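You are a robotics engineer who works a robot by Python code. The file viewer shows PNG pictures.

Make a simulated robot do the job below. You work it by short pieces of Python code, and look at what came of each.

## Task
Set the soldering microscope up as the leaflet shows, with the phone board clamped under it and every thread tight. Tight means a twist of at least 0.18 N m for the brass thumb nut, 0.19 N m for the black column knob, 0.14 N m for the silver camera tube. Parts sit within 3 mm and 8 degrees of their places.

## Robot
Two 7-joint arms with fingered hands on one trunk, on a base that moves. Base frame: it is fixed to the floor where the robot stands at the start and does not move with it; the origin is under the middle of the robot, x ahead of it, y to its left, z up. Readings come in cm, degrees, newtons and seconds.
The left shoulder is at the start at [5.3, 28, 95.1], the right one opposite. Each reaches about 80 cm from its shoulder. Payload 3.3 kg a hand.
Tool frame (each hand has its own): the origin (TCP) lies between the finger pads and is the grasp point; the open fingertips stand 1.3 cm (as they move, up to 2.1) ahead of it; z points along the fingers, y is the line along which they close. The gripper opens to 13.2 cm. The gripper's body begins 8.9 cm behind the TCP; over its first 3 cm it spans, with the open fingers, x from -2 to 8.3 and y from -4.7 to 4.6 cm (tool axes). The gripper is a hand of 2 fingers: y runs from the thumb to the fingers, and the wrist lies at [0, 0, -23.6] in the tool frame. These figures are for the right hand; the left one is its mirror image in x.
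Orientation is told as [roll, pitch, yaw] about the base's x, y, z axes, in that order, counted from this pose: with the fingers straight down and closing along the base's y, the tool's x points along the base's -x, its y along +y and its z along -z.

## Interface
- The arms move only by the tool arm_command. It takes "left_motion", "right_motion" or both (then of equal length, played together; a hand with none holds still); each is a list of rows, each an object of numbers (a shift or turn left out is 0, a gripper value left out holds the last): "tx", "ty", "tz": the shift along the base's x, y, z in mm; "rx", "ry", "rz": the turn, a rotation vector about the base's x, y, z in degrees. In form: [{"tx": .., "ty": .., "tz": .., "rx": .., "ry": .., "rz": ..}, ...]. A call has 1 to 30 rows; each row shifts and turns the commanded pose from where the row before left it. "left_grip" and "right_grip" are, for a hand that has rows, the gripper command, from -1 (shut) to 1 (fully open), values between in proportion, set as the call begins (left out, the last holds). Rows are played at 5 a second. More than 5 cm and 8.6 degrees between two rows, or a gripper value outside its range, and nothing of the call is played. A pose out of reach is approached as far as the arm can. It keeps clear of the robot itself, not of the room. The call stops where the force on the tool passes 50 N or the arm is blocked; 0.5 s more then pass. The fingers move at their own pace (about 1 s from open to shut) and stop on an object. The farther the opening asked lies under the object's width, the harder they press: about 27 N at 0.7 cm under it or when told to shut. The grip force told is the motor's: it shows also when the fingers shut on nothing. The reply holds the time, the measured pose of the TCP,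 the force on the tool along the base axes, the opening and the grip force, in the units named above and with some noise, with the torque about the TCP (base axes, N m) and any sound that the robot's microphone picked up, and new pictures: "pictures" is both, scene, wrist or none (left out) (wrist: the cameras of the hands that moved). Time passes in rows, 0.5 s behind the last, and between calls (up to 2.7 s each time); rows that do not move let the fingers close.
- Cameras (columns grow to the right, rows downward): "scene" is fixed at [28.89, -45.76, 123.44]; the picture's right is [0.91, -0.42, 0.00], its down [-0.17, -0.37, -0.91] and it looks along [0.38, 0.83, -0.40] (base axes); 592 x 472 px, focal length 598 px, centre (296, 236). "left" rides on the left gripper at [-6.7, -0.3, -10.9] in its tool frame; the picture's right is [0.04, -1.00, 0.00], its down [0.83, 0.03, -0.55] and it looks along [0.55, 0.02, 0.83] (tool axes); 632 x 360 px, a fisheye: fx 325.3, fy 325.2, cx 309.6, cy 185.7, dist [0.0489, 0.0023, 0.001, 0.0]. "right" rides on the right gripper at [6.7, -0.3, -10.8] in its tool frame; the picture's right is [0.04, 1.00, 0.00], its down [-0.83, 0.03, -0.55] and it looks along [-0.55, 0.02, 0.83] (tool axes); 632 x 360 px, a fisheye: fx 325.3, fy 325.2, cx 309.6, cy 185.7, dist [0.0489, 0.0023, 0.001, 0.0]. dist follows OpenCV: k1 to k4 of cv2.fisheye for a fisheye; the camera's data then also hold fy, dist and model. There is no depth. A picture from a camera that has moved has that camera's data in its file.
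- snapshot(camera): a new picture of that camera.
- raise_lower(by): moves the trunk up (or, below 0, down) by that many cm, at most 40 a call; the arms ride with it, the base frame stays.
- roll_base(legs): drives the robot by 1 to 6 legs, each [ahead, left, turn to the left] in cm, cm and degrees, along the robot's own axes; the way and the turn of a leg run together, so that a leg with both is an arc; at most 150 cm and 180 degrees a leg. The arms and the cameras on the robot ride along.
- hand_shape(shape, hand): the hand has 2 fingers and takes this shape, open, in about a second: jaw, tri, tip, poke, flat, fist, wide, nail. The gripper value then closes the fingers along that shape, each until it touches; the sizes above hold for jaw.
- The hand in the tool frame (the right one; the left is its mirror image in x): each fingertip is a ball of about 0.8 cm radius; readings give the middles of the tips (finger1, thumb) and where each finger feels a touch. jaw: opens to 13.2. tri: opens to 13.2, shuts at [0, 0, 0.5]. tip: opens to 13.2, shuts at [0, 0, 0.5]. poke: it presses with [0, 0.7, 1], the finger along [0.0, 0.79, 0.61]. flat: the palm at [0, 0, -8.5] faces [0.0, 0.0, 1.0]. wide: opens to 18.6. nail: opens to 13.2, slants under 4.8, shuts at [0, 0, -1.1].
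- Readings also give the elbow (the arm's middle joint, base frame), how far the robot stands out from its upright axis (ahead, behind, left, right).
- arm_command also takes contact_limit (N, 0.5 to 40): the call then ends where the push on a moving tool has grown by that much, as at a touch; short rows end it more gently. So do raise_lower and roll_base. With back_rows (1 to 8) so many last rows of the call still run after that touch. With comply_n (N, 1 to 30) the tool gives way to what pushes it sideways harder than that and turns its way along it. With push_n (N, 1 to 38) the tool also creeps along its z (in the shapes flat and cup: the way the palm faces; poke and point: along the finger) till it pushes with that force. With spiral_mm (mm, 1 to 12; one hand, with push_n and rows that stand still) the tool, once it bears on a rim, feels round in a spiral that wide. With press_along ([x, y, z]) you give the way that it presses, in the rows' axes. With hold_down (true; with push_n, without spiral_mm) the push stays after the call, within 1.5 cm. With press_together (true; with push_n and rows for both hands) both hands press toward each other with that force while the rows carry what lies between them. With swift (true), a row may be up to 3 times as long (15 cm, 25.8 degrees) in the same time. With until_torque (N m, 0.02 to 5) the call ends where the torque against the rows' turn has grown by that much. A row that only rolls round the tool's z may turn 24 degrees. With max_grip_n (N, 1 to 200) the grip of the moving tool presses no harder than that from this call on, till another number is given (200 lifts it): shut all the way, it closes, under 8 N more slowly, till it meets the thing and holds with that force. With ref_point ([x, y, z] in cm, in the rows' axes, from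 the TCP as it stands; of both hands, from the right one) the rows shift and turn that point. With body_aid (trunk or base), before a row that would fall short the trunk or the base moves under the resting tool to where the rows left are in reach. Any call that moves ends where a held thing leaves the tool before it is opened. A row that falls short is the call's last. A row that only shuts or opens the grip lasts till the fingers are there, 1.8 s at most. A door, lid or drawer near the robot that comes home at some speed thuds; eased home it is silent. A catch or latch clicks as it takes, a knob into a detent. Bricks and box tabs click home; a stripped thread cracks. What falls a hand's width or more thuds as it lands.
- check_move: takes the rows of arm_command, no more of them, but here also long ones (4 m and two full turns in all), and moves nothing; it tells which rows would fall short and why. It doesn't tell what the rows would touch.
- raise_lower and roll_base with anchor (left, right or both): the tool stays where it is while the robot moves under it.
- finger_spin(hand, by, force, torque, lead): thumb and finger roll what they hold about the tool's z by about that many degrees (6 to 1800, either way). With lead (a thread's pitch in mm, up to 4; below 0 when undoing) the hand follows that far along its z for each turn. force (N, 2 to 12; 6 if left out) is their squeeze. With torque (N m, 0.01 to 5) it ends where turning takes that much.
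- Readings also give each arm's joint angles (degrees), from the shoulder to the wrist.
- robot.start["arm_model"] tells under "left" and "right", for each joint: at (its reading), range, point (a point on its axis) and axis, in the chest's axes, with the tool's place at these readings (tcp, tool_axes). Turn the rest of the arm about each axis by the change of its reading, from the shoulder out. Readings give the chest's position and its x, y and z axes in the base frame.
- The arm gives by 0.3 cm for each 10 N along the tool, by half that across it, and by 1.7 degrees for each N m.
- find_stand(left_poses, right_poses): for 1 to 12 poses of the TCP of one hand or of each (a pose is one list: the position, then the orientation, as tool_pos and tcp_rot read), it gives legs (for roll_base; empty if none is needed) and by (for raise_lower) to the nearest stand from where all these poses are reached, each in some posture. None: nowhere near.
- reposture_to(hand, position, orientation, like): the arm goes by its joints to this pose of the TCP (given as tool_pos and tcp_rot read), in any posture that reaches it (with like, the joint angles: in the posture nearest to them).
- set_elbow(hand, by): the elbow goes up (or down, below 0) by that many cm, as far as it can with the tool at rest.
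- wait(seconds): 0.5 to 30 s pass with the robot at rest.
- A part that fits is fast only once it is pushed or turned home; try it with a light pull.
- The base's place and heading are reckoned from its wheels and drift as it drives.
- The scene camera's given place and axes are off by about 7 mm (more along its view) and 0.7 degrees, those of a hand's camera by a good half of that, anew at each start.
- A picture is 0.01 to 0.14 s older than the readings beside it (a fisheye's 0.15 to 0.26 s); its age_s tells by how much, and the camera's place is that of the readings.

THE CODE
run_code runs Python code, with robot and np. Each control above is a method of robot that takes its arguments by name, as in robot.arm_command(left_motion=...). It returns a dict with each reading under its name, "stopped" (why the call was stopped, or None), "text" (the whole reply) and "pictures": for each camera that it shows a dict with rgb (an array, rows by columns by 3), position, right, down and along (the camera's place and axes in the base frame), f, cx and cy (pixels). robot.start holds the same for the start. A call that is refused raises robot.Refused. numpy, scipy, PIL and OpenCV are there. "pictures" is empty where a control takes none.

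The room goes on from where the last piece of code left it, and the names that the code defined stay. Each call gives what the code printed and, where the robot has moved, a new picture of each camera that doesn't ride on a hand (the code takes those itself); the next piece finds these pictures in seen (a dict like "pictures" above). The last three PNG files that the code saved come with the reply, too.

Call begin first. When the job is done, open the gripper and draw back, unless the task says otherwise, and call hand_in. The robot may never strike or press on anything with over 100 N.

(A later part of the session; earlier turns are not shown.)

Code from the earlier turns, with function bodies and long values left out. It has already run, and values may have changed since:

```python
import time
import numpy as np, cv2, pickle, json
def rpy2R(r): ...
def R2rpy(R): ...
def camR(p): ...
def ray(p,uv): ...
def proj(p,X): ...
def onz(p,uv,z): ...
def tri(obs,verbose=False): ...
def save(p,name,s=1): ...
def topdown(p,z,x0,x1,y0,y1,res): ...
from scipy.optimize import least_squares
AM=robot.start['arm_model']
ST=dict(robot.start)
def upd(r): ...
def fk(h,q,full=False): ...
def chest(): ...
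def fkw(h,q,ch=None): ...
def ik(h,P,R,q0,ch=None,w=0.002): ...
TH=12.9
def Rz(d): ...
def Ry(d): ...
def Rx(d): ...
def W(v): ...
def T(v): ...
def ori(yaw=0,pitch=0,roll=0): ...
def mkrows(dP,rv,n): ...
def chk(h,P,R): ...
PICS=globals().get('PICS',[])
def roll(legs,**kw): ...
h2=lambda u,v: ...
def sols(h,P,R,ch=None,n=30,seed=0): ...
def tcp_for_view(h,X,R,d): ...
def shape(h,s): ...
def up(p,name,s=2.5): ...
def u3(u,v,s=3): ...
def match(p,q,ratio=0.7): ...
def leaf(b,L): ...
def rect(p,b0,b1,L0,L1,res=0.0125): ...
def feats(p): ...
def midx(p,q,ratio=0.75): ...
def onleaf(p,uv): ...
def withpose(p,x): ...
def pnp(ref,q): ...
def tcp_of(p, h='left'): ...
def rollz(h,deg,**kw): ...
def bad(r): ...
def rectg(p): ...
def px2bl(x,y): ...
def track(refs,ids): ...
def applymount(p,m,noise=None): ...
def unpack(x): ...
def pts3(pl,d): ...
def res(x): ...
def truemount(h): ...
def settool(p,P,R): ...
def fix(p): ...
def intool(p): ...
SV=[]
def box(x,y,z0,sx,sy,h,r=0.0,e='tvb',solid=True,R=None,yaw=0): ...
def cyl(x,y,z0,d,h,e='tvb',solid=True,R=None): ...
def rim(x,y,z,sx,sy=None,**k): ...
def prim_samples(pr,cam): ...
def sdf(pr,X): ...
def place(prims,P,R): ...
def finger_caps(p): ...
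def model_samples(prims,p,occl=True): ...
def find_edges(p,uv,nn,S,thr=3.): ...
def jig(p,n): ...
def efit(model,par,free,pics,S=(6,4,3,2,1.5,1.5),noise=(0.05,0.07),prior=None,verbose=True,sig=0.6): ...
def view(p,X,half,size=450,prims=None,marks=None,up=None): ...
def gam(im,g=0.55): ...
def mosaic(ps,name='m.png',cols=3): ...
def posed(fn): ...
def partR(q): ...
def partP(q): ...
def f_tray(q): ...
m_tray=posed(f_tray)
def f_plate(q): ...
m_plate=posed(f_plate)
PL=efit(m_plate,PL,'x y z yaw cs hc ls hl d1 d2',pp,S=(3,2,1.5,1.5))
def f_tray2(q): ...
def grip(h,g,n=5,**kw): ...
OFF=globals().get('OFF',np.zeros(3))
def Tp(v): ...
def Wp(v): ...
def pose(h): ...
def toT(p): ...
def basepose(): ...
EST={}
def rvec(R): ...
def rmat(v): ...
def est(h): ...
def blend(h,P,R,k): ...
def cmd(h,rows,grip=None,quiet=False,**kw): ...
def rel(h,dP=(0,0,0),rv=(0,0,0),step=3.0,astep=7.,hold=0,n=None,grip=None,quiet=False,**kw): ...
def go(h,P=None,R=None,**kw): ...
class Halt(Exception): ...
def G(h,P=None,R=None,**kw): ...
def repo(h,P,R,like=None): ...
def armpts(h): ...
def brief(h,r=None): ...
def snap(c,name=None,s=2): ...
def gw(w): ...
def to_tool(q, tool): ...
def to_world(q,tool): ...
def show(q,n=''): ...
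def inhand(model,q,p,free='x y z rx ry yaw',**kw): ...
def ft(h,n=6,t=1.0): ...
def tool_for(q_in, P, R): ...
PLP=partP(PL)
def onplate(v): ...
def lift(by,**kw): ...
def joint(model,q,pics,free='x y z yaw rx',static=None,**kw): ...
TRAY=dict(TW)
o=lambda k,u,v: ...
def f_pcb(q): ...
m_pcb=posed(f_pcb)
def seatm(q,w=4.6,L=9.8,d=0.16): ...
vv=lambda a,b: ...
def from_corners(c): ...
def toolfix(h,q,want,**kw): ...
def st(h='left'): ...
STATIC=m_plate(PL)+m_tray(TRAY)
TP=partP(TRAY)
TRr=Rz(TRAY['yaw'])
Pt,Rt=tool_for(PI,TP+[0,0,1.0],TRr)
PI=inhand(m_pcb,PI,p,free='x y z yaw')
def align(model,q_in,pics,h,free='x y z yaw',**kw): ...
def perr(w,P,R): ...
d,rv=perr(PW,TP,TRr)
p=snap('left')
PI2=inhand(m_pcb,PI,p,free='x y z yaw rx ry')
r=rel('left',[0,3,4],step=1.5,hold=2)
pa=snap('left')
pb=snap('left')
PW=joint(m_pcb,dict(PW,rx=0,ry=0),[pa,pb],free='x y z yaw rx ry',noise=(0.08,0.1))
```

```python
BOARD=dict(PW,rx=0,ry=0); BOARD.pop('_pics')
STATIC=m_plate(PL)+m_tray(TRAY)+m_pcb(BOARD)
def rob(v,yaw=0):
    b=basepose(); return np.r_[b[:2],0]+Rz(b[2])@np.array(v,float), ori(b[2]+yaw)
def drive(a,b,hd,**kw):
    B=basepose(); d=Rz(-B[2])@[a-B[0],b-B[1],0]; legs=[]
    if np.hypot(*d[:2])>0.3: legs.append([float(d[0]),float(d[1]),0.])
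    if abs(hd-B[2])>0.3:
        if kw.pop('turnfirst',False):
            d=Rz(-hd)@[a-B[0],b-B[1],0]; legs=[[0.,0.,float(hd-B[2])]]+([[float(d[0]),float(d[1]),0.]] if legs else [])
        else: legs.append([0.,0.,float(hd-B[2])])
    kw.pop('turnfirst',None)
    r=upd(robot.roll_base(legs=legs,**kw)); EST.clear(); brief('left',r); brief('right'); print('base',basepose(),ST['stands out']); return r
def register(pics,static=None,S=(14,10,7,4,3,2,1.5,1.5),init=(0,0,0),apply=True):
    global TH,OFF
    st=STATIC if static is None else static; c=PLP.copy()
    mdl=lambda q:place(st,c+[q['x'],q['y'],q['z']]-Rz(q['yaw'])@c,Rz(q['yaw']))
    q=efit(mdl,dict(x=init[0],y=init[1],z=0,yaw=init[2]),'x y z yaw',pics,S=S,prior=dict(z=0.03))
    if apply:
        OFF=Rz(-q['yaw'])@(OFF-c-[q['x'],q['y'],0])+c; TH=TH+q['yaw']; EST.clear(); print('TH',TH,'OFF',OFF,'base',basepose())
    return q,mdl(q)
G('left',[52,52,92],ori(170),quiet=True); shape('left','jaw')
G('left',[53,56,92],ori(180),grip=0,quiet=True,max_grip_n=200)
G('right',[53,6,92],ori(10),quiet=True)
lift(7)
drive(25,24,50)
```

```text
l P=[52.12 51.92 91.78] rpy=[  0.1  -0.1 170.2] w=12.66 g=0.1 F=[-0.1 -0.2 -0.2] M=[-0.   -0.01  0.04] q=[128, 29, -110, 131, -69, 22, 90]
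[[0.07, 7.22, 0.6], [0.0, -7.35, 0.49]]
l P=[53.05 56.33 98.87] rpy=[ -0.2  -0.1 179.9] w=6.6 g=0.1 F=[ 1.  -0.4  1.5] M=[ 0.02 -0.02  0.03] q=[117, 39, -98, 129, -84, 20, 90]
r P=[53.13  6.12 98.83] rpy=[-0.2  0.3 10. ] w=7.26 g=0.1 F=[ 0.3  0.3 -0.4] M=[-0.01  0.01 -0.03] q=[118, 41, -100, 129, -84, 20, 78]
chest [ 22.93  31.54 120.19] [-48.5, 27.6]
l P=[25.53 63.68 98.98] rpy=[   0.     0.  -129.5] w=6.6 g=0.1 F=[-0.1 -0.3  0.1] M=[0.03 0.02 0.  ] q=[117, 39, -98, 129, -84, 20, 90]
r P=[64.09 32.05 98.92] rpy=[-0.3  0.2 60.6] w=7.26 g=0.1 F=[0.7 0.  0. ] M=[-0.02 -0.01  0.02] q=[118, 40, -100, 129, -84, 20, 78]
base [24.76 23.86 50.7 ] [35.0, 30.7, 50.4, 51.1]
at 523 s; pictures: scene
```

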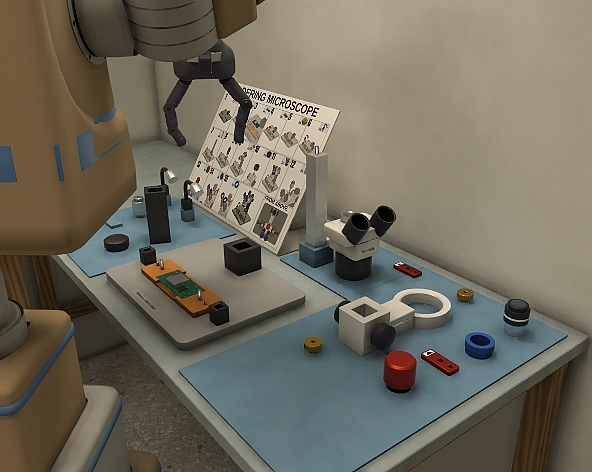

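```python
print(armpts('right'))
RP=[]
for P,R in [([62,31,90],ori(30)),([60,28,87],ori(70)),([62,24,87],ori(110))]:
    G('right',P,R,hold=3,grip=1); RP.append(snap('right'))
q,pr=register(RP,apply=False)
mosaic([view(p,[60,32,75],16,(630,500),pr) for p in q['_pics']])
```

```text
[[ 48.32   8.12 120.21]
 [ 75.07  14.2  130.4 ]
 [ 62.68  29.88 129.36]
 [ 64.34  31.71 122.72]]
r P=[62.08 30.96 89.92] rpy=[ 0.1  0.1 30. ] w=13.18 g=0.0 F=[ 0.4  0.  -0.4] M=[0.   0.01 0.02] q=[111, 36, -115, 133, -70, 3, 114]
r P=[60.09 27.98 87.06] rpy=[ 0.  -0.1 70. ] w=13.18 g=0.1 F=[-0.3 -0.  -0. ] M=[ 0.01 -0.    0.  ] q=[106, 36, -118, 140, -68, -7, 80]
r P=[62.06 24.09 87.12] rpy=[  0.2   0.1 109.8] w=13.18 g=0.1 F=[-0.5  0.2 -0.3] M=[0.04 0.   0.01] q=[123, 36, -145, 144, -49, -10, 33]
x=-0.061(3) y=0.141(3) z=-0.039(2) yaw=0.256(4) | med 0.21px n=1362/1402 inl=0.90
at 528 s; pictures: scene, m.png
```

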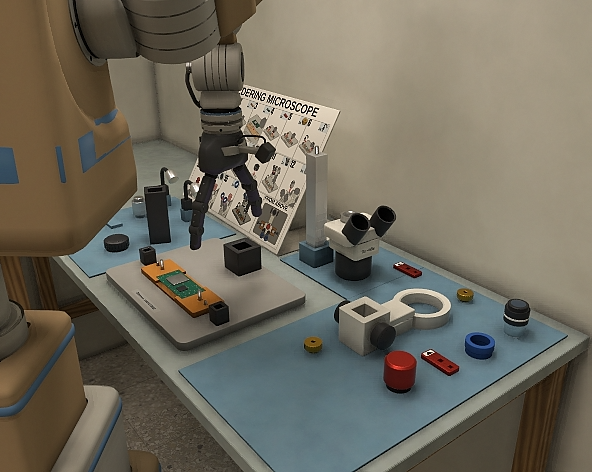

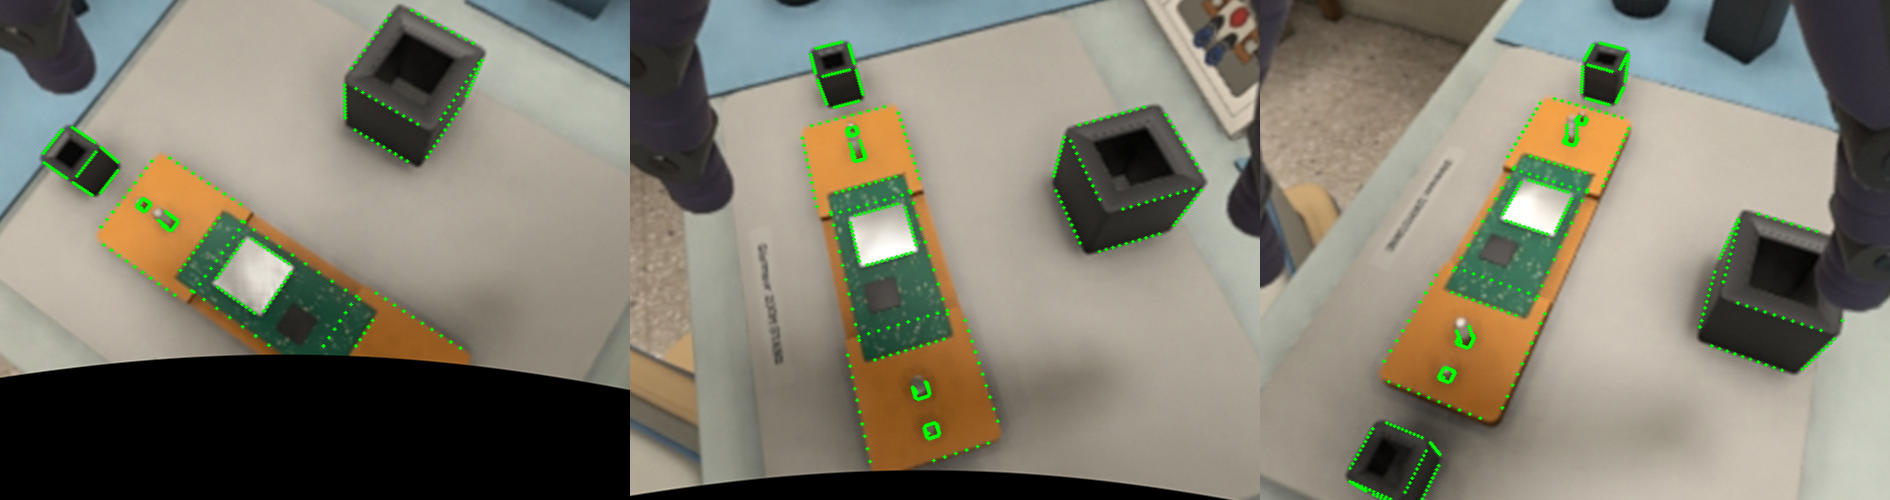

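```python
q,pr=register(RP)
SR=[]
for P,R in [([66,8,88],ori(20)),([76,-7,85],ori(0)),([86,-6,86],ori(0)),([90,2,88],ori(20)),([90,4,92],ori(80)),([78,12,94],ori(20))]:
    G('right',P,R,hold=3); SR.append(snap('right'))
mosaic([p['rgb'][::-1,::-1] for p in SR])
```

```text
x=-0.061(3) y=0.141(3) z=-0.039(2) yaw=0.256(4) | med 0.21px n=1362/1402 inl=0.90
TH 13.156047830960881 OFF [-0.08  0.11  0.  ] base [24.79 23.87 50.44]
r P=[62.42 23.35 87.04] rpy=[  0.3   0.2 106.2] w=13.18 g=0.0 F=[ 0.   0.2 -0.2] M=[-0.03  0.01  0.05] q=[124, 37, -146, 144, -48, -10, 35] | right hand out of reach, approached as far as the arm can: row 1 (row 1: joint 3, 4 at its end (1 is at the shoulder); short by 0.8 cm and 3.0 degrees)
Traceback (most recent call last):
  File "code83", line 5, in <module>
    G('right',P,R,hold=3); SR.append(snap('right'))
    ~^^^^^^^^^^^^^^^^^^^^
Halt: move fell short or was stopped
at 529 s; pictures: scene
```

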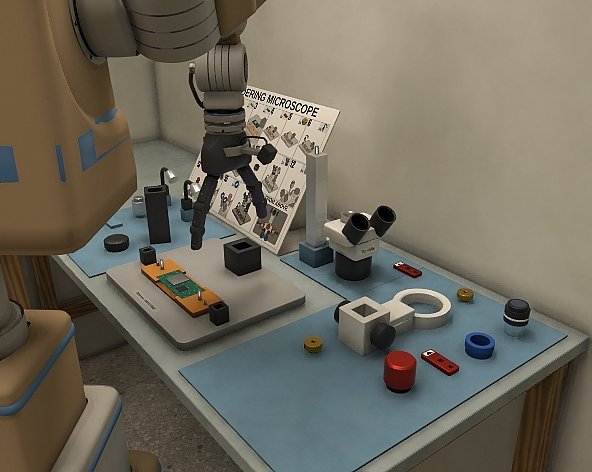

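```python
G('right',[70,22,89],ori(70))
for P,R in [([74,8,88],ori(20)),([76,-7,85],ori(0)),([86,-6,86],ori(0)),([90,2,88],ori(20)),([90,4,92],ori(80)),([78,12,94],ori(20))]:
    G('right',P,R,hold=3); SR.append(snap('right'))
mosaic([p['rgb'][::-1,::-1] for p in SR])
```

```text
r P=[69.94 21.92 89.03] rpy=[ 0.2  0.  69.8] w=13.18 g=0.0 F=[ 0.7 -1.1  0.5] M=[ 0.    0.   -0.01] q=[119, 61, -128, 134, -71, 0, 49]
r P=[72.83 12.68 88.32] rpy=[ 0.1  0.1 36.8] w=13.18 g=0.0 F=[ 0.4 -0.5 -0.3] M=[-0.03  0.01  0.  ] q=[125, 87, -130, 135, -84, -4, 60] | right hand out of reach, approached as far as the arm can: row 6 (row 6: joint 3, 5 at its end (1 is at the shoulder); short by 1.2 cm and 4.0 degrees)
Traceback (most recent call last):
  File "code84", line 4, in <module>
    G('right',P,R,hold=3); SR.append(snap('right'))
    ~^^^^^^^^^^^^^^^^^^^^
Halt: move fell short or was stopped
at 532 s; pictures: scene
```

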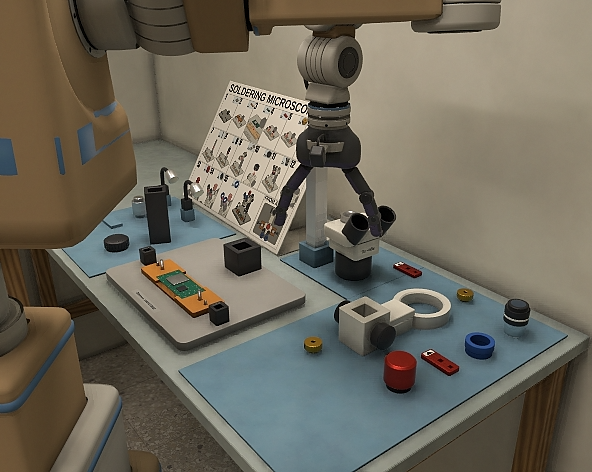

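```python
def chestT(base=None,z=None):
    # chest pose in the table frame
    if base is None and z is None:
        c,C=chest(); return Tp(c),Rz(-TH)@C
    b=basepose() if base is None else base; z=chest()[0][2] if z is None else z
    fw=np.interp(z,[95,115,135],[3.6,1.0,0.4]); pit=np.interp(z,[95,105,115,123,135],[9.2,5,2.4,1.1,0.5])
    return np.array([b[0],b[1],z])+Rz(b[2])@[fw,0,0],Rz(b[2])@Ry(pit)
def margin(h,q):
    rg=np.array(AM[h]['range']); m=np.minimum(q-rg[:,0],rg[:,1]-q); m[1]=min(m[1],q[1]+16+5); m[3]=min(rg[3,1]-q[3],q[3]); return m
def best(h,P,R,ch,n=14,seed=0,show=3,skip7=True):
    rng=np.random.default_rng(seed); rg=np.array(AM[h]['range']); out=[]; mid=rg.mean(1); hw=(rg[:,1]-rg[:,0])/2
    def f(q):
        p,r,_=fkw(h,q,ch); u=((q-mid)/hw); u[6]*=0.5
        return np.r_[(p-P)*3,rvec(r@R.T)*1.5,u**4]
    for i in range(n):
        s=least_squares(f,rng.uniform(rg[:,0]+10,rg[:,1]-10),bounds=(rg[:,0],rg[:,1]),max_nfev=60)
        if np.linalg.norm(s.fun[:6])<0.5 and all(np.abs(s.x-o).max()>15 for o in out): out.append(s.x)
    out.sort(key=lambda q:-margin(h,q)[:6].min())
    for q in out[:show]:
        pts=fkw(h,q,ch)[2]; print('     ',q.round(0).astype(int).tolist(),'m',int(margin(h,q)[:6].min()),'elb',pts[3].round(0),'j5',pts[4].round(0))
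    return out
t0=time.time()
for z in(120,):
  for nme,P in dict(clamp2=[77.3,-7.4,73],clamp1=[95,15.5,73],eye=[93,-9,76],nut2=[65.3,6.5,74],studR=[57.1,25.5,76],studL=[57.1,39,76],column=[83.4,28.4,92]).items():
    print(z,nme); best('right',np.array(P),ori(0),chestT(z=z),n=10)
print(time.time()-t0)
```

```text
120 clamp2
      [0, 101, -71, 100, -16, 1, 54] m 43 elb [ 71. -10. 123.] j5 [ 77.  -7. 104.]
      [145, 74, 131, 100, -3, 2, 61] m 15 elb [ 74.  -7. 123.] j5 [ 77.  -7. 104.]
      [2, 7, 76, 100, 5, -107, -120] m 7 elb [54.  4. 91.] j5 [71. -4. 95.]
120 clamp1
      [46, 23, 32, 35, 52, -80, -130] m 31 elb [ 71.  15. 103.] j5 [90. 20. 98.]
      [37, 36, 28, 35, -52, -80, -31] m 31 elb [ 72.   8. 103.] j5 [91. 10. 98.]
      [72, 46, -112, 29, -58, 23, 42] m 25 elb [ 76.  11. 112.] j5 [ 93.  18. 103.]
120 eye
      [55, 79, -94, 40, -57, 24, 19] m 27 elb [ 74.  -5. 115.] j5 [ 92.  -6. 106.]
      [29, 43, 54, 39, 58, -88, -162] m 26 elb [ 72.   2. 103.] j5 [ 91.  -2. 100.]
      [14, 49, 71, 39, -58, -87, -59] m 25 elb [ 69.  -4. 103.] j5 [ 87. -13. 100.]
120 nut2
      [79, 9, 133, 131, 65, -36, 94] m 13 elb [ 71.  25. 112.] j5 [ 69.   7. 103.]
      [8, 88, -60, 131, -46, -34, 79] m 12 elb [ 72.  -9. 116.] j5 [ 69.   6. 103.]
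      [-29, 3, 21, 131, 46, -109, -101] m 6 elb [42. -4. 94.] j5 [59.  8. 95.]
120 studR
      [82, 32, -122, 130, -66, -29, 145] m 13 elb [ 75.  19. 114.] j5 [ 59.  28. 106.]
      [-12, 15, -24, 131, 18, -114, -29] m 0 elb [50.  1. 92.] j5 [54. 20. 97.]
120 studL
      [86, 14, -117, 101, -63, -11, 137] m 20 elb [ 70.  27. 116.] j5 [ 58.  40. 107.]
      [11, 1, -31, 106, 14, -114, -22] m 1 elb [52. 14. 92.] j5 [55. 33. 97.]
120 column
      [118, 49, -129, 90, -72, 17, 89] m 12 elb [ 76.  10. 127.] j5 [ 81.  28. 122.]
      [-53, 138, 31, 94, -56, 24, 95] m 9 elb [ 75.  11. 131.] j5 [ 81.  28. 122.]
8.431787014007568
at 532 s; pictures: none, as the robot has not moved
```

```python
def near(h,P,R,q0,ch=None,wm=1.0):
    ch=ch or chestT(); rg=np.array(AM[h]['range']); mid=rg.mean(1); hw=(rg[:,1]-rg[:,0])/2; q0=np.clip(np.array(q0,float),rg[:,0]+3,rg[:,1]-3)
    def f(q):
        p,r,_=fkw(h,q,ch); u=((q-mid)/hw); u[6]*=0.5
        return np.r_[(p-P)*3,rvec(r@R.T)*1.5,wm*u**4,(q-q0)*0.001]
    s=least_squares(f,q0,bounds=(rg[:,0],rg[:,1])); return s.x,np.linalg.norm(s.fun[:6])
def preview(h,q1):
    q0=np.array(ST[h+'_joint angles']); ch=chestT()
    for u in np.linspace(0,1,6):
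        p,r,pts=fkw(h,q0+(q1-q0)*u,ch); print('  tcp',p.round(0),'tilt',int(np.degrees(np.arccos(-r[2,2]))),'elb',pts[3].round(0),'j5',pts[4].round(0))
q1,e=near('right',np.array([80,2,92.]),ori(20),[30,90,-70,100,-50,0,50]); print(q1,e); preview('right',q1)
```

```text
[ 16.31 120.01 -45.09 118.89 -52.72  12.82  47.82] 0.004399184977615072
code86:11: RuntimeWarning: invalid value encountered in arccos
  p,r,pts=fkw(h,q0+(q1-q0)*u,ch); print('  tcp',p.round(0),'tilt',int(np.degrees(np.arccos(-r[2,2]))),'elb',pts[3].round(0),'j5',pts[4].round(0))
Traceback (most recent call last):
  File "code86", line 12, in <module>
    q1,e=near('right',np.array([80,2,92.]),ori(20),[30,90,-70,100,-50,0,50]); print(q1,e); preview('right',q1)
                                                                                           ~~~~~~~^^^^^^^^^^^^
  File "code86", line 11, in preview
    p,r,pts=fkw(h,q0+(q1-q0)*u,ch); print('  tcp',p.round(0),'tilt',int(np.degrees(np.arccos(-r[2,2]))),'elb',pts[3].round(0),'j5',pts[4].round(0))
                                                                    ~~~^^^^^^^^^^^^^^^^^^^^^^^^^^^^^^^^
ValueError: cannot convert float NaN to integer
at 532 s; pictures: none, as the robot has not moved
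```

```python
def preview(h,q1):
    q0=np.array(ST[h+'_joint angles']); ch=chestT()
    for u in np.linspace(0,1,6):
        p,r,pts=fkw(h,q0+(q1-q0)*u,ch); print('  tcp',p.round(0),'tilt',int(np.degrees(np.arccos(np.clip(-r[2,2],-1,1)))),'elb',pts[3].round(0),'j5',pts[4].round(0))
q1,e=near('right',np.array([80,-4,92.]),ori(10),[30,90,-70,100,-50,0,50]); print(q1,e); preview('right',q1)
```

```text
[ 28.68 122.97 -61.43 114.5  -52.01  14.83  45.62] 0.004212730168604478
  tcp [73. 12. 88.] tilt 0 elb [ 73.  -8. 121.] j5 [ 73.  12. 119.]
  tcp [70. 12. 86.] tilt 9 elb [ 71. -10. 120.] j5 [ 75.   9. 116.]
  tcp [70.  9. 85.] tilt 14 elb [ 69. -13. 120.] j5 [ 76.   5. 115.]
  tcp [72.  4. 86.] tilt 13 elb [ 66. -15. 123.] j5 [ 76.   0. 116.]
  tcp [75. -1. 88.] tilt 7 elb [ 65. -15. 128.] j5 [ 77.  -3. 118.]
  tcp [80. -4. 92.] tilt 0 elb [ 65. -13. 134.] j5 [ 78.  -3. 122.]
at 532 s; pictures: none, as the robot has not moved
```

```python
lift(4)
r=repo('right',[80,-4,95],ori(10),[28,120,-61,114,-52,15,46])
lift(-4)
for P,R in [([76,-7,85],ori(0)),([86,-6,86],ori(0)),([90,2,88],ori(20)),([90,4,92],ori(80)),([80,10,93],ori(20)),([75,4,87],ori(20))]:
    G('right',P,R,hold=3); SR.append(snap('right'))
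mosaic([p['rgb'][::-1,::-1] for p in SR])
```

```text
l P=[ 25.71  63.65 103.  ] rpy=[  -0.1   -0.1 -129.8] w=6.6 g=0.1 F=[ 0.5 -0.1  0. ] M=[ 0.    0.   -0.04] q=[115, 39, -98, 128, -84, 19, 89]
r P=[72.69 12.64 92.34] rpy=[ 0.   0.1 36.8] w=13.18 g=0.1 F=[ 0.4  0.2 -0.3] M=[-0.02 -0.01  0.02] q=[121, 87, -127, 135, -84, -3, 60]
chest [ 25.21  24.51 124.73] [-53.1, 23.0]
r P=[80.05 -3.98 94.96] rpy=[0.1 0.1 9.8] w=13.18 g=0.0 F=[-0.  -0.2 -1.6] M=[-0.   -0.01 -0.02] q=[29, 121, -63, 113, -52, 14, 45]
l P=[25.88 63.56 99.13] rpy=[  -0.1    0.  -129.8] w=6.6 g=0.0 F=[-0.4 -0.   0.2] M=[0.01 0.02 0.03] q=[116, 39, -98, 128, -84, 19, 89]
r P=[79.98 -4.02 90.94] rpy=[-0.   0.1  9.8] w=13.18 g=0.0 F=[1.3 0.1 1.4] M=[ 0.01 -0.01  0.01] q=[27, 122, -63, 114, -49, 14, 45]
chest [ 25.27  24.58 120.91] [-49.1, 27.0]
r P=[75.92 -7.21 85.13] rpy=[-0.2  0.1  0. ] w=13.18 g=0.0 F=[ 0.2 -0.1  0.2] M=[ 0.   -0.04 -0.03] q=[31, 120, -83, 117, -36, 5, 51]
r P=[86.1  -6.03 86.05] rpy=[0.1 0.  0.1] w=13.18 g=0.0 F=[ 0.2 -0.1 -0.1] M=[-0.01  0.02 -0.01] q=[24, 108, -62, 91, -52, 16, 44]
r P=[90.1   1.96 87.83] rpy=[ 0.2 -0.7 19.8] w=13.18 g=0.0 F=[-0.2 -0.2  0.4] M=[-0.02 -0.01  0.02] q=[18, 90, -23, 78, -83, 2, 19]
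r P=[89.88  4.   91.77] rpy=[ 0.3 -0.5 80.1] w=13.18 g=0.1 F=[ 0.4 -0.   0. ] M=[-0.    0.03  0.  ] q=[-12, 109, -10, 86, -67, 20, -28]
r P=[79.94 10.04 92.93] rpy=[ 0.  -0.1 19.8] w=13.18 g=0.0 F=[-0.2 -0.3 -0. ] M=[-0.   -0.02  0.03] q=[2, 109, -13, 120, -70, 11, 60]
r P=[74.9   3.99 86.95] rpy=[ 0.  -0.1 19.9] w=13.18 g=0.1 F=[ 0.2 -0.  -0.3] M=[-0.01  0.01  0.  ] q=[18, 114, -52, 130, -50, -2, 55]
at 549 s; pictures: scene, m.png
```

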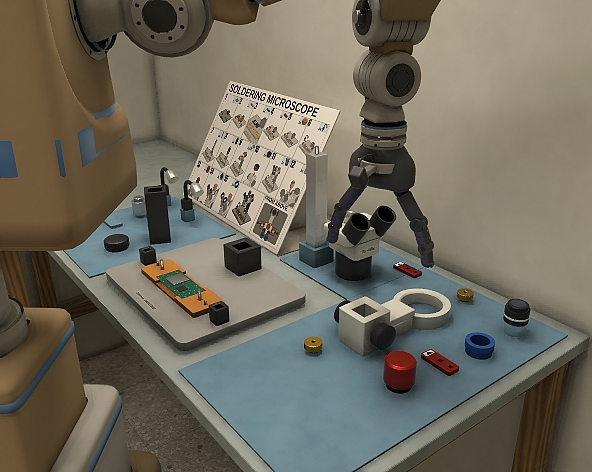

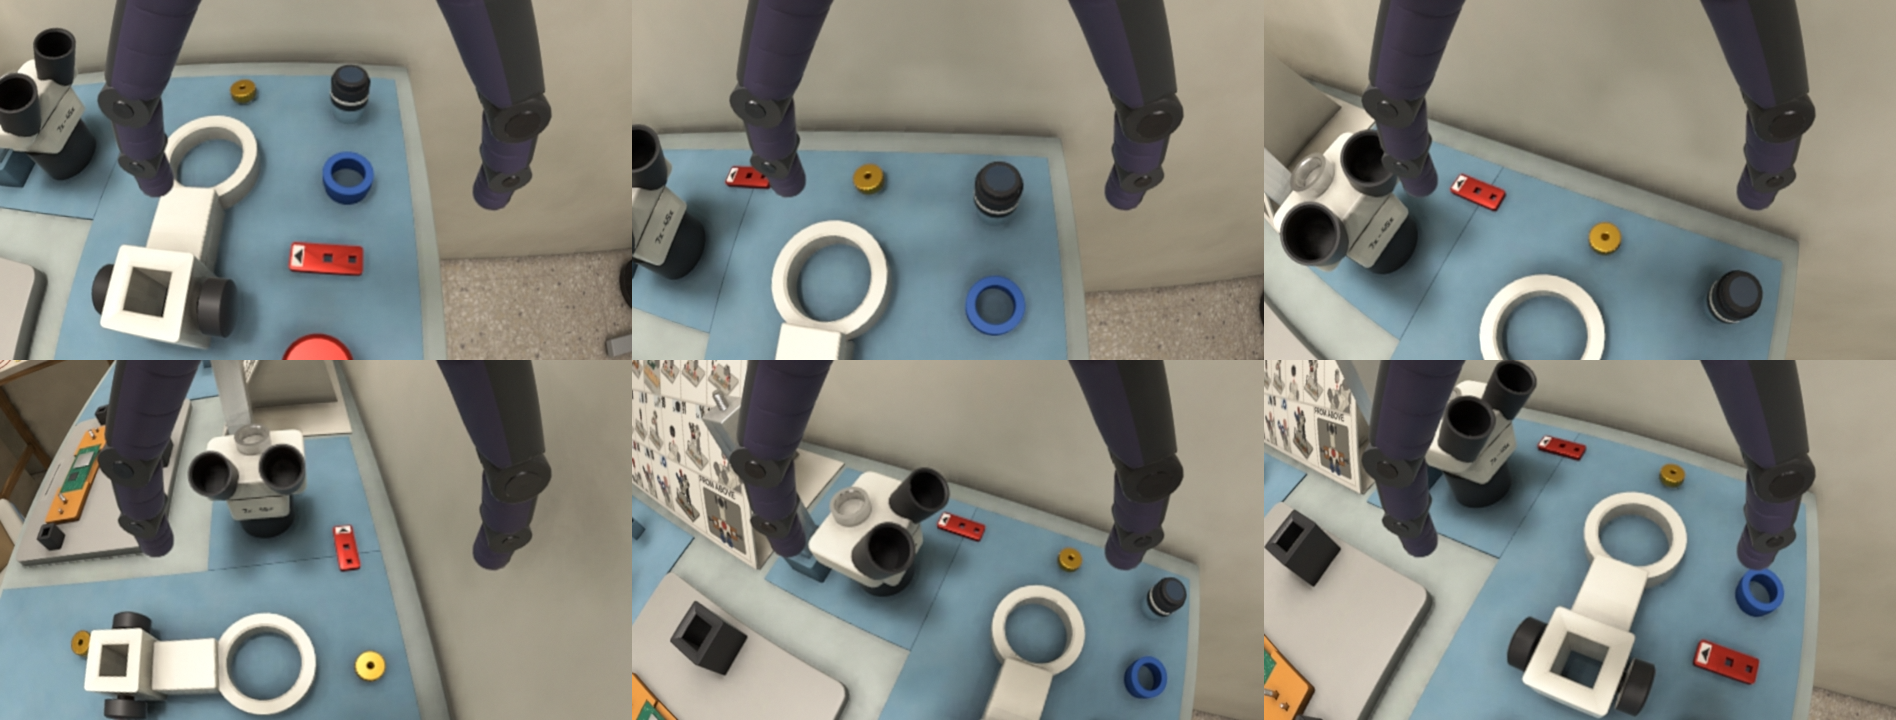

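```python
o=lambda k,u,v:(SR[k],(631-(u-632*(k%3)),359-(v-360*(k//3))))
D={}
for n,ob in dict(c2h1=[o(0,328,258),o(5,1729,663)],c2h2=[o(0,352,259),o(5,1748,668)],c1h1=[o(2,1477,190),o(3,346,549),o(4,962,526),o(5,1562,447)],c1h2=[o(2,1494,196),o(3,348,561),o(4,975,529)],nut1=[o(0,244,88),o(1,870,175),o(2,1605,237),o(3,370,665),o(4,1071,558)],eye=[o(0,351,75),o(1,1002,175),o(2,1745,294),o(4,1173,589)],blue=[o(0,348,171),o(1,996,305),o(4,1149,676),o(5,1763,592)],ring=[o(1,830,277),o(3,266,663),o(4,1039,633),o(5,1636,534)],carr=[o(0,148,291),o(3,113,660),o(5,1577,661)],tubeN=[o(0,17,93),o(2,1311,236),o(3,214,474),o(4,884,549),o(5,1470,420)],tubeF=[o(0,55,43),o(2,1370,158),o(3,281,466),o(4,928,490),o(5,1517,378)],port=[o(2,1307,169),o(3,252,434),o(4,849,501)]).items():
    print(n,end=' '); D[n]=tri(ob,True)
def f_clamp(q): return [box(0,q['yc'],-q['h'],q['w'],q['L'],q['h'],0.2,e='tb'),rim(0,0,0,q['h1'],q['h1']),rim(0,-1.8,0,q['h2'],q['h2'])]
m_clamp=posed(f_clamp)
C2=dict(x=D['c2h1'][0],y=D['c2h1'][1],z=73.0,yaw=0,yc=0.1,w=1.9,L=5.2,h=0.6,h1=.66,h2=.56,rx=0,ry=0)
C2=efit(m_clamp,C2,'x y z yaw yc w L h h1 h2',[SR[0],SR[5],SV[4],SV[6]][:2])
C1=efit(m_clamp,dict(C2,x=D['c1h1'][0],y=D['c1h1'][1]),'x y z yaw',SR[1:])
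mosaic([view(C2['_pics'][0],partP(C2),3.5,(630,450),m_clamp(C2)),view(C2['_pics'][1],partP(C2),3.5,(630,450),m_clamp(C2)),view(C1['_pics'][1],partP(C1),3.5,(630,450),m_clamp(C1))])
```

```text
c2h1 [76.82 -7.55 72.8 ] [[0.0, -0.5], [-0.2, 0.5]]
c2h2 [76.93 -9.35 72.57] [[-0.0, 0.1], [0.0, -0.1]]
c1h1 [93.92 14.76 72.77] [[-0.6, -2.2], [-0.9, 1.5], [-0.2, -0.2], [0.1, 0.6]]
c1h2 [93.93 13.04 72.98] [[2.1, -1.1], [-1.9, 0.6], [-1.2, -0.7]]
nut1 [93.96  1.85 73.7 ] [[1.1, 0.1], [1.8, -1.6], [-0.5, -0.4], [-2.0, -1.3], [-0.7, 0.1]]
eye [92.07 -9.06 77.22] [[-0.4, -0.0], [1.4, -2.7], [1.4, 3.3], [-2.2, -0.5]]
blue [83.62 -8.95 73.99] [[-0.4, -2.7], [0.5, 0.2], [-0.5, -0.6], [-0.1, 3.0]]
ring [84.73  3.23 73.88] [[0.1, -1.5], [0.7, -0.8], [-0.1, 2.7], [0.2, -0.8]]
carr [72.09  3.28 77.67] [[1.5, -1.4], [-0.6, 0.1], [-1.7, 0.4]]
tubeN [82.61 16.18 84.36] [[1.7, -3.4], [-1.2, 1.9], [0.7, 0.7], [-4.2, 0.9], [1.5, 0.7]]
tubeF [88.28 15.54 84.79] [[0.1, -0.9], [0.8, -1.6], [-1.3, -0.5], [-1.5, 0.1], [1.5, 1.6]]
port [85.7  21.74 83.64] [[0.2, -2.3], [-0.8, 1.2], [-0.6, 0.3]]
x=76.875(6) y=-7.501(5) z=72.861(13) yaw=-1.338(22) yc=0.040(1) w=2.183(2) L=5.253(3) h=0.019(4) h1=0.665(1) h2=0.559(1) | med 0.11px n=270/270 inl=1.00
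x=93.924(4) y=14.810(4) z=72.964(6) yaw=0.543(24) | med 0.17px n=619/633 inl=0.94
at 549 s; pictures: m.png
```

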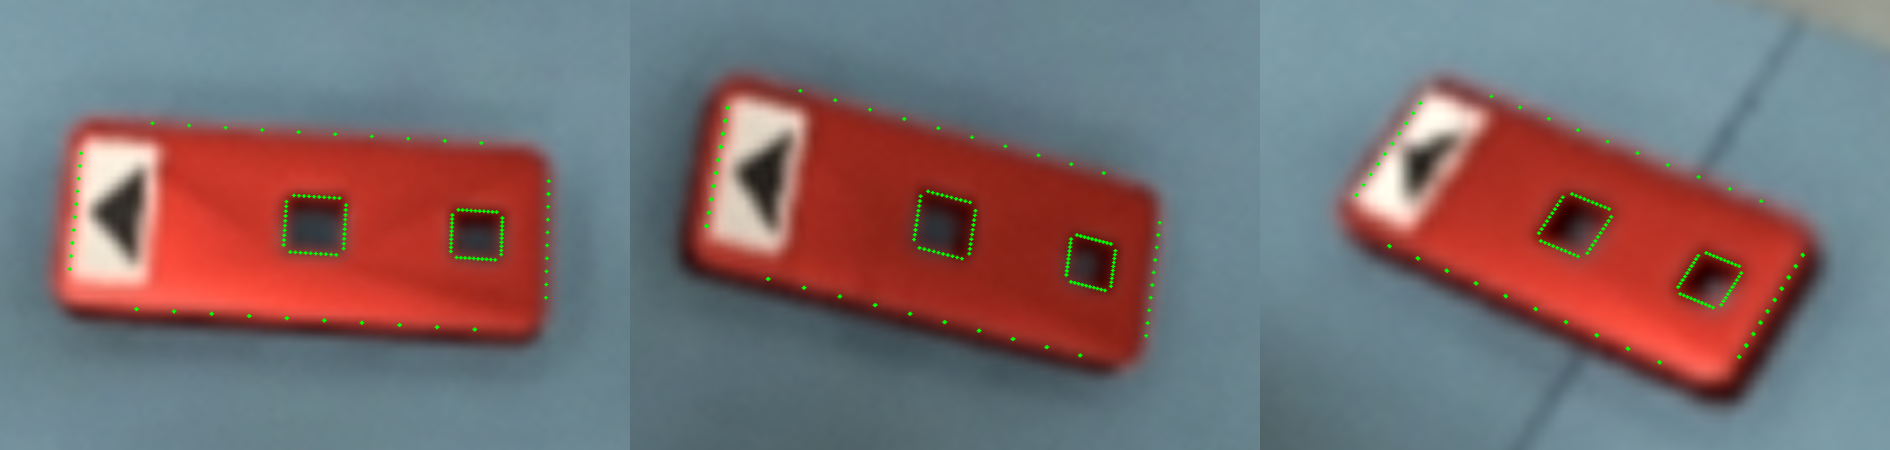

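```python
def f_clamp(q): return [box(0,0.1,-0.5,2.2,5.4,0.5,0.25,e='fb'),rim(0,0,0,.66,.66),rim(0,-1.8,0,.56,.56),rim(0,q['ly'],0,q['lw'],q['ll'])]
m_clamp=posed(f_clamp)
C2=efit(m_clamp,dict(C2,z=72.9,ly=2.23,lw=1.7,ll=.88),'x y z yaw ly lw ll',[SR[0],SR[5]],S=(3,2,1.5,1.5))
C1=efit(m_clamp,dict(C2,x=C1['x'],y=C1['y'],yaw=0.5),'x y z yaw',SR[1:],S=(3,2,1.5,1.5))
m_red=posed(lambda q:[cyl(0,0,q['h0'],q['d'],q['h']-q['h0'],e='tv')])
RED=efit(m_red,dict(x=68.3,y=-7.6,z=72.4,d=4.0,h=5.0,h0=1.0),'x y d h',[SV[4],SV[5],SV[6],PICS[5]],S=(14,10,7,4,3,2,1.5))
m_nut=posed(lambda q:[cyl(0,0,0,q['d'],q['h'],e='tvb'),rim(0,0,q['h'],q['dh'])])
N2=efit(m_nut,dict(x=64.9,y=6.4,z=72.4,d=2.3,h=1.2,dh=.55),'x y z d h dh',[SV[3],SV[4],SV[5],SV[6],PICS[53]],S=(10,7,4,3,2,1.5))
N1=efit(m_nut,dict(N2,x=93.96,y=1.85),'x y z',SR,S=(7,4,3,2,1.5))
m_cup=posed(lambda q:[cyl(0,0,q['h0'],q['d'],q['h']-q['h0'],e='t'),rim(0,0,q['h'],q['di'])])
B1=efit(m_cup,dict(x=83.62,y=-8.95,z=72.4,d=3.9,h=1.6,di=2.7,h0=.8),'x y d h di',[SR[0],SR[1],SR[4],SR[5]])
print('wall/corner'); tri([o(0,409,66),o(1,1058,138),o(2,1799,240)],True); print(onz(*o(1,900,130),72.3),onz(*o(2,1600,175),72.3),onz(*o(3,400,560),72.3))
mosaic([view(C2['_pics'][0],partP(C2),3.5,450,m_clamp(C2)),view(RED['_pics'][1],partP(RED)+[0,0,3],4.5,450,m_red(RED)),view(N2['_pics'][2],partP(N2),2.5,450,m_nut(N2)),view(B1['_pics'][0],partP(B1),3.5,450,m_cup(B1))],cols=4)
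```

```text
x=76.825(4) y=-7.462(4) z=73.021(7) yaw=-1.540(16) ly=2.187(1) lw=1.648(2) ll=0.901(2) | med 0.12px n=318/320 inl=1.00
x=93.906(4) y=14.784(4) z=73.009(6) yaw=0.250(17) | med 0.21px n=739/743 inl=0.91
x=69.000(8) y=-7.061(4) d=4.078(2) h=4.187(8) | med 0.20px n=148/158 inl=0.85
x=64.885(6) y=6.136(3) z=73.859(8) d=2.574(1) h=0.047(2) dh=0.604(1) | med 0.16px n=449/449 inl=0.97
x=93.857(4) y=1.940(2) z=73.782(5) | med 0.21px n=591/591 inl=0.96
x=83.651(5) y=-8.884(4) d=4.123(2) h=1.738(10) di=2.804(2) | med 0.15px n=247/247 inl=0.97
wall/corner
[101.03 -16.38  71.68] [[2.3, -1.0], [-2.5, 1.6], [-0.1, -0.6]]
[100.53   0.15  72.3 ] [100.46   4.78  72.3 ] [99.44 12.7  72.3 ]
at 549 s; pictures: m.png
```

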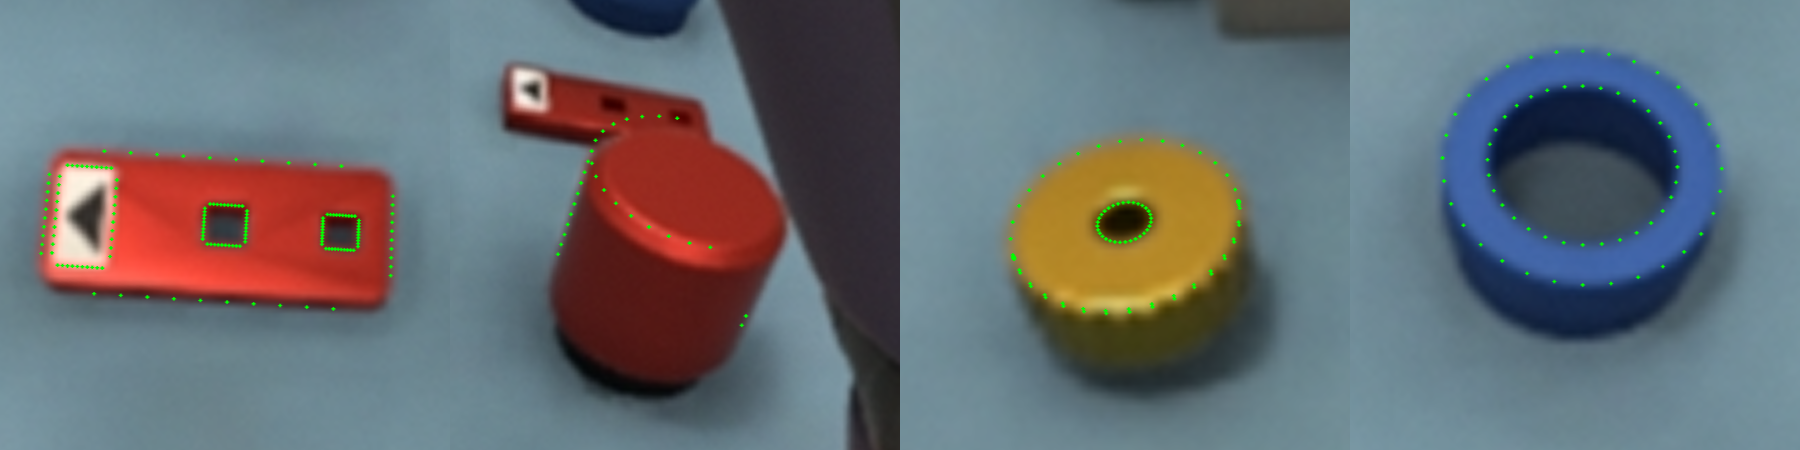

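```python
gp=partP(C2)+Rz(C2['yaw'])@[0,0.2,0]
G('right',[gp[0],gp[1],84],ori(90+C2['yaw']),grip=gw(3.0),quiet=True)
G('right',[gp[0],gp[1],76.5],step=1,hold=2,contact_limit=3)
p=snap('right'); CI=inhand(m_clamp,to_tool(C2,p['tool']),p,free='x y z yaw')
r=toolfix('right',CI,[0.2,0,1.3],step=0.4,hold=1,contact_limit=3)
r=rel('right',[0,0,-0.7],n=7,contact_limit=2.0)
p=snap('right'); CI=inhand(m_clamp,dict(CI,x=0.2,y=0,z=0.8),p,free='x y z yaw'); print(ST['right_fingertips'])
up(p,'r.png',1.5)
```

```text
r P=[76.8  -7.18 76.49] rpy=[ 0.2 -0.2 88.4] w=2.95 g=0.1 F=[ 0.   0.1 -0.4] M=[-0.01 -0.01  0.01] q=[13, 106, -81, 105, -20, 2, -36]
x=0.168(1) y=0.088(0) z=3.512(3) yaw=-0.087(14) | med 0.20px n=160/160 inl=0.96
  world [76.75 -7.41 73.02] rx,ry,yaw [-0.05 -0.03 -1.6 ]
r P=[76.73 -7.28 74.32] rpy=[ 0.2 -0.2 88.4] w=2.95 g=0.0 F=[-0.3  0.1 -1.2] M=[-0.03 -0.02  0.02] q=[13, 102, -82, 102, -19, 1, -37]
r P=[76.7  -7.24 73.83] rpy=[ 0.2 -0.2 88.4] w=2.95 g=0.2 F=[ 0.6  0.3 -0.6] M=[ 0.01  0.03 -0.03] q=[12, 101, -82, 101, -19, 1, -37] STOP:stopped in row 7 (right hand): the force on the tool changed by as much as was asked; the commanded pose now lies on the row's line, as far along as the tool got | stopped in row 7 (right hand): the force on the tool changed by as much as was asked; the commanded pose now lies on the row's line, as far along as the tool got
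x=0.148(1) y=-0.024(0) z=0.815(2) yaw=0.047(12) | med 0.20px n=160/160 inl=0.91
  world [76.72 -7.4  73.02] rx,ry,yaw [-0.    0.04 -1.48]
[[-0.04, 2.28, 0.52], [0.01, -2.38, 0.45]]
at 558 s; pictures: scene, r.png
```

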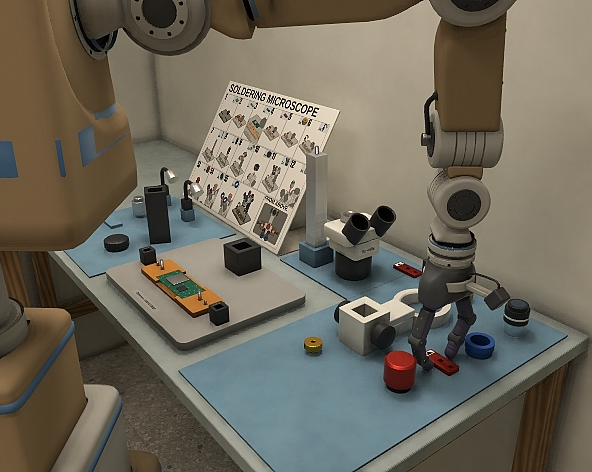

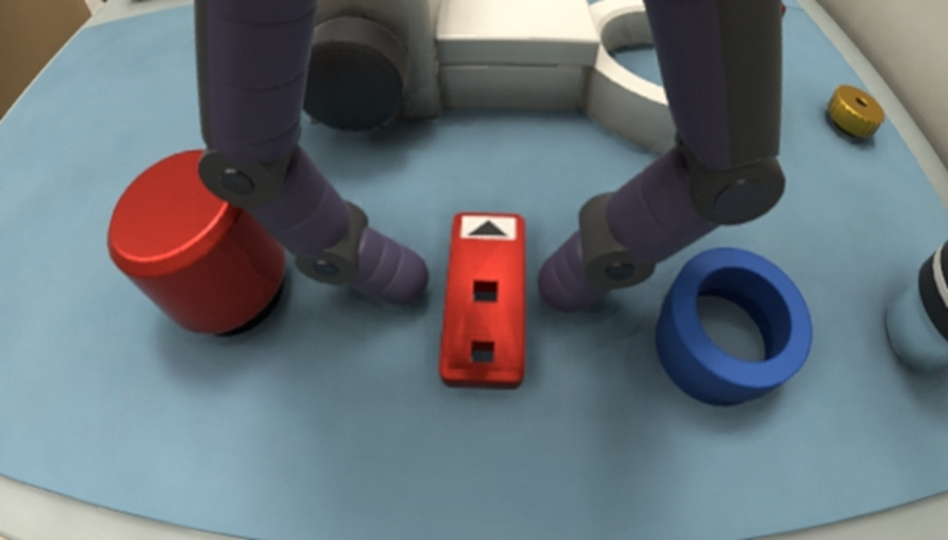

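```python
r=grip('right',gw(1.8),n=6,max_grip_n=2.5)
r=rel('right',rv=[0,0,44],astep=4,hold=1)
r=grip('right',gw(3.0),n=3)
r=rel('right',[0,0,3],step=1,hold=2)
p=snap('right'); C2=efit(m_clamp,dict(C2,yaw=36,x=76.8,y=-7.4),'x y z yaw',[p],noise=None,S=(14,10,7,4,3,2,1.5))
save(view(p,partP(C2),8,(900,600),m_clamp(C2)),'r.png')
```

```text
r P=[76.71 -7.24 73.84] rpy=[ 0.2 -0.2 88.4] w=2.01 g=2.2 F=[-0.1 -0.1  0.2] M=[ 0.01 -0.02 -0.04] q=[12, 101, -82, 101, -19, 1, -37] | right_touch: [[0.06, 1.06, 0.78], [0.05, -1.08, 0.82]]
r P=[76.73 -7.22 73.82] rpy=[ -0.1  -0.5 132.4] w=1.93 g=2.2 F=[ 0.8 -0.7  1. ] M=[0.02 0.03 0.  ] q=[8, 101, -79, 101, -17, 1, -80] | right_touch: [[-0.02, 1.15, 0.83], [-0.01, -1.12, 0.78]]
r P=[76.62 -7.21 73.83] rpy=[ -0.1  -0.6 132.3] w=2.98 g=0.2 F=[-0.3  0.   0.7] M=[ 0.02 -0.   -0.01] q=[8, 101, -79, 101, -17, 1, -80]
r P=[76.6  -7.3  76.85] rpy=[  0.1  -0.4 132.7] w=3.03 g=0.1 F=[-0.1  0.   0.7] M=[ 0.03 -0.04  0.  ] q=[8, 107, -78, 106, -18, 2, -79]
x=76.771(1) y=-7.447(1) z=73.104(3) yaw=38.136(13) | med 0.16px n=160/160 inl=0.99
at 565 s; pictures: scene, r.png
```

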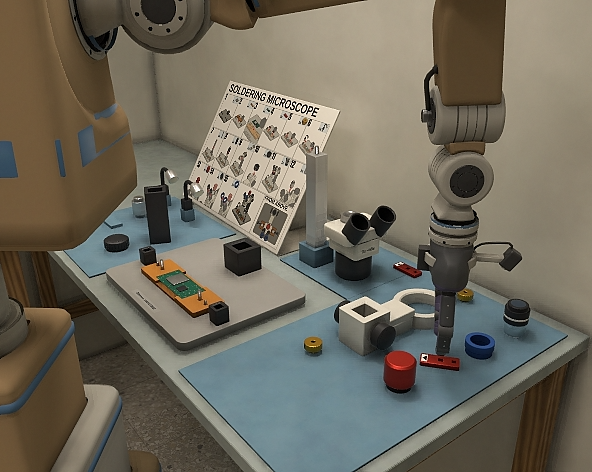

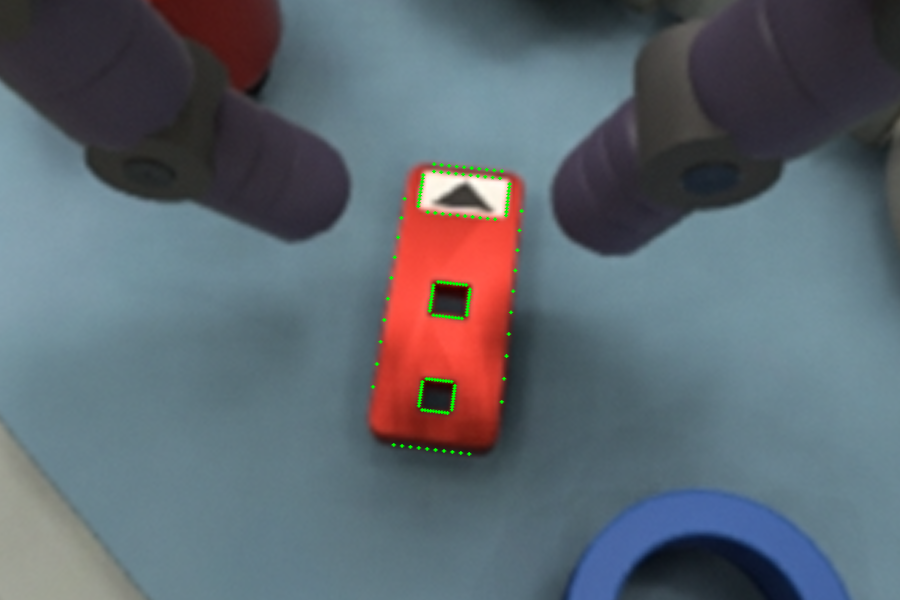

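```python
def nail_pick(h,model,q,yoff=0.2,w=3.2,top=-0.85,zsafe=83,yaw=90,sx=1):
    gp=partP(q)+Rz(q['yaw'])@[0,yoff,0]
    G(h,[gp[0],gp[1],zsafe],ori(yaw+q['yaw']),quiet=True,step=2)
    if ST[h+'_shape']!='nail': upd(robot.hand_shape(shape='nail',hand=h))
    grip(h,gw(w),n=7,max_grip_n=5,quiet=True)
    G(h,[gp[0],gp[1],75.5],step=1,hold=2,contact_limit=3,quiet=True)
    p=snap(h); I=inhand(model,to_tool(q,p['tool']),p,free='x y z yaw')
    r=toolfix(h,I,[sx*yoff,0,top+0.6],step=0.4,hold=1,contact_limit=3,quiet=True)
    r=rel(h,[0,0,-0.9],n=9,contact_limit=2.5)
    p=snap(h); I=inhand(model,dict(I,x=sx*yoff,y=0,z=top),p,free='x y z yaw'); print(ST[h+'_fingertips'])
    return I
CI=nail_pick('right',m_clamp,C2)
r=grip('right',-1,n=8,max_grip_n=5,push_n=3); st('right')
p=snap('right'); CI=inhand(m_clamp,CI,p,free='x y z yaw')
for i in range(6):
    r=rel('right',[0,0,0.08],n=1,hold=1,quiet=True); st('right')
    if ST['right_gripper_width']<0.8: break
p=snap('right'); CI=inhand(m_clamp,CI,p,free='x y z yaw',S=(10,7,4,3,2,1.5))
save(view(intool(p),partP(CI),5,(900,600),m_clamp(CI)),'r.png')
```

```text
x=0.095(1) y=0.061(0) z=2.516(3) yaw=0.164(13) | med 0.18px n=160/160 inl=0.95
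  world [76.71 -7.4  72.97] rx,ry,yaw [-0.    0.02 38.25]
r P=[76.46 -7.34 72.14] rpy=[ -0.1   0.2 128.2] w=3.19 g=0.0 F=[-0.7 -0.4  0.3] M=[ 0.01 -0.02 -0.01] q=[7, 98, -79, 99, -16, -1, -76] STOP:stopped in row 9 (right hand): the force on the tool changed by as much as was asked; the commanded pose now lies on the row's line, as far along as the tool got | stopped in row 9 (right hand): the force on the tool changed by as much as was asked; the commanded pose now lies on the row's line, as far along as the tool got
x=0.202(1) y=-0.073(0) z=-0.897(2) yaw=0.051(11) | med 0.15px n=157/160 inl=0.90
  world [76.7  -7.45 73.06] rx,ry,yaw [-0.   -0.06 38.16]
[[0.05, 2.29, -1.03], [-0.02, -2.4, -1.06]]
r P=[76.58 -7.22 72.03] rpy=[ -0.1   0.2 128.2] w=1.85 g=5.1 F=[0.1 0.2 3.3] M=[ 0.07 -0.01 -0.03] q=[7, 98, -79, 98, -16, -1, -76] | right_touch: [[0.02, 1.02, -0.95], [0.0, -1.39, -0.81]]
  z 72.03 w 1.86 g 5.4 F [0.8 0.2 4.1] [[0.0, 1.56, -1.17], [-0.06, -1.9, -1.21]] ['right_touch: [[0.01, 1.01, -0.95], [0.05, -1.43, -0.86]]']
x=0.198(2) y=-0.057(0) z=-0.974(2) yaw=0.506(11) | med 0.17px n=140/151 inl=0.96
  world [76.75 -7.35 73.  ] rx,ry,yaw [ 0.   -0.06 38.63]
  z 72.05 w 1.85 g 4.5 F [0.3 0.1 2.6] [[0.0, 1.56, -1.17], [-0.06, -1.9, -1.21]] ['right_touch: [[0.06, 0.97, -1.06], [0.02, -1.29, -0.94]]']
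  z 72.05 w 1.82 g 5.0 F [0.2 0.1 0.8] [[0.0, 1.56, -1.17], [-0.02, -1.91, -1.18]] ['right_touch: [[-0.02, 1.04, -1.01], [0.01, -1.14, -1.0]]']
  z 72.05 w 1.82 g 4.8 F [0.2 0.2 0.7] [[0.0, 1.56, -1.17], [-0.02, -1.91, -1.18]] ['right_touch: [[0.05, 1.0, -1.04], [-0.02, -1.23, -1.03]]']
  z 72.18 w 1.8 g 5.0 F [-0.1 -0.1 -0.1] [[-0.01, 1.52, -1.09], [-0.02, -1.91, -1.18]] ['right_touch: [[0.05, 0.96, -0.97], [0.01, -1.19, -0.93]]']
  z 72.29 w 1.8 g 5.1 F [ 0.2  0.1 -0.3] [[-0.01, 1.52, -1.09], [-0.02, -1.91, -1.18]] ['right_touch: [[0.05, 1.04, -0.98], [-0.05, -1.17, -0.89]]']
  z 72.51 w 1.8 g 5.1 F [-0.2  0.2  0.1] [[-0.01, 1.52, -1.09], [-0.02, -1.91, -1.18]] ['right_touch: [[0.04, 1.0, -0.93], [-0.02, -1.2, -0.83]]']
x=0.284(1) y=-0.065(0) z=-0.969(2) yaw=0.318(13) | med 0.20px n=150/152 inl=0.81
  world [76.71 -7.49 73.4 ] rx,ry,yaw [-0.02 -0.06 38.43]
at 592 s; pictures: scene, r.png
```

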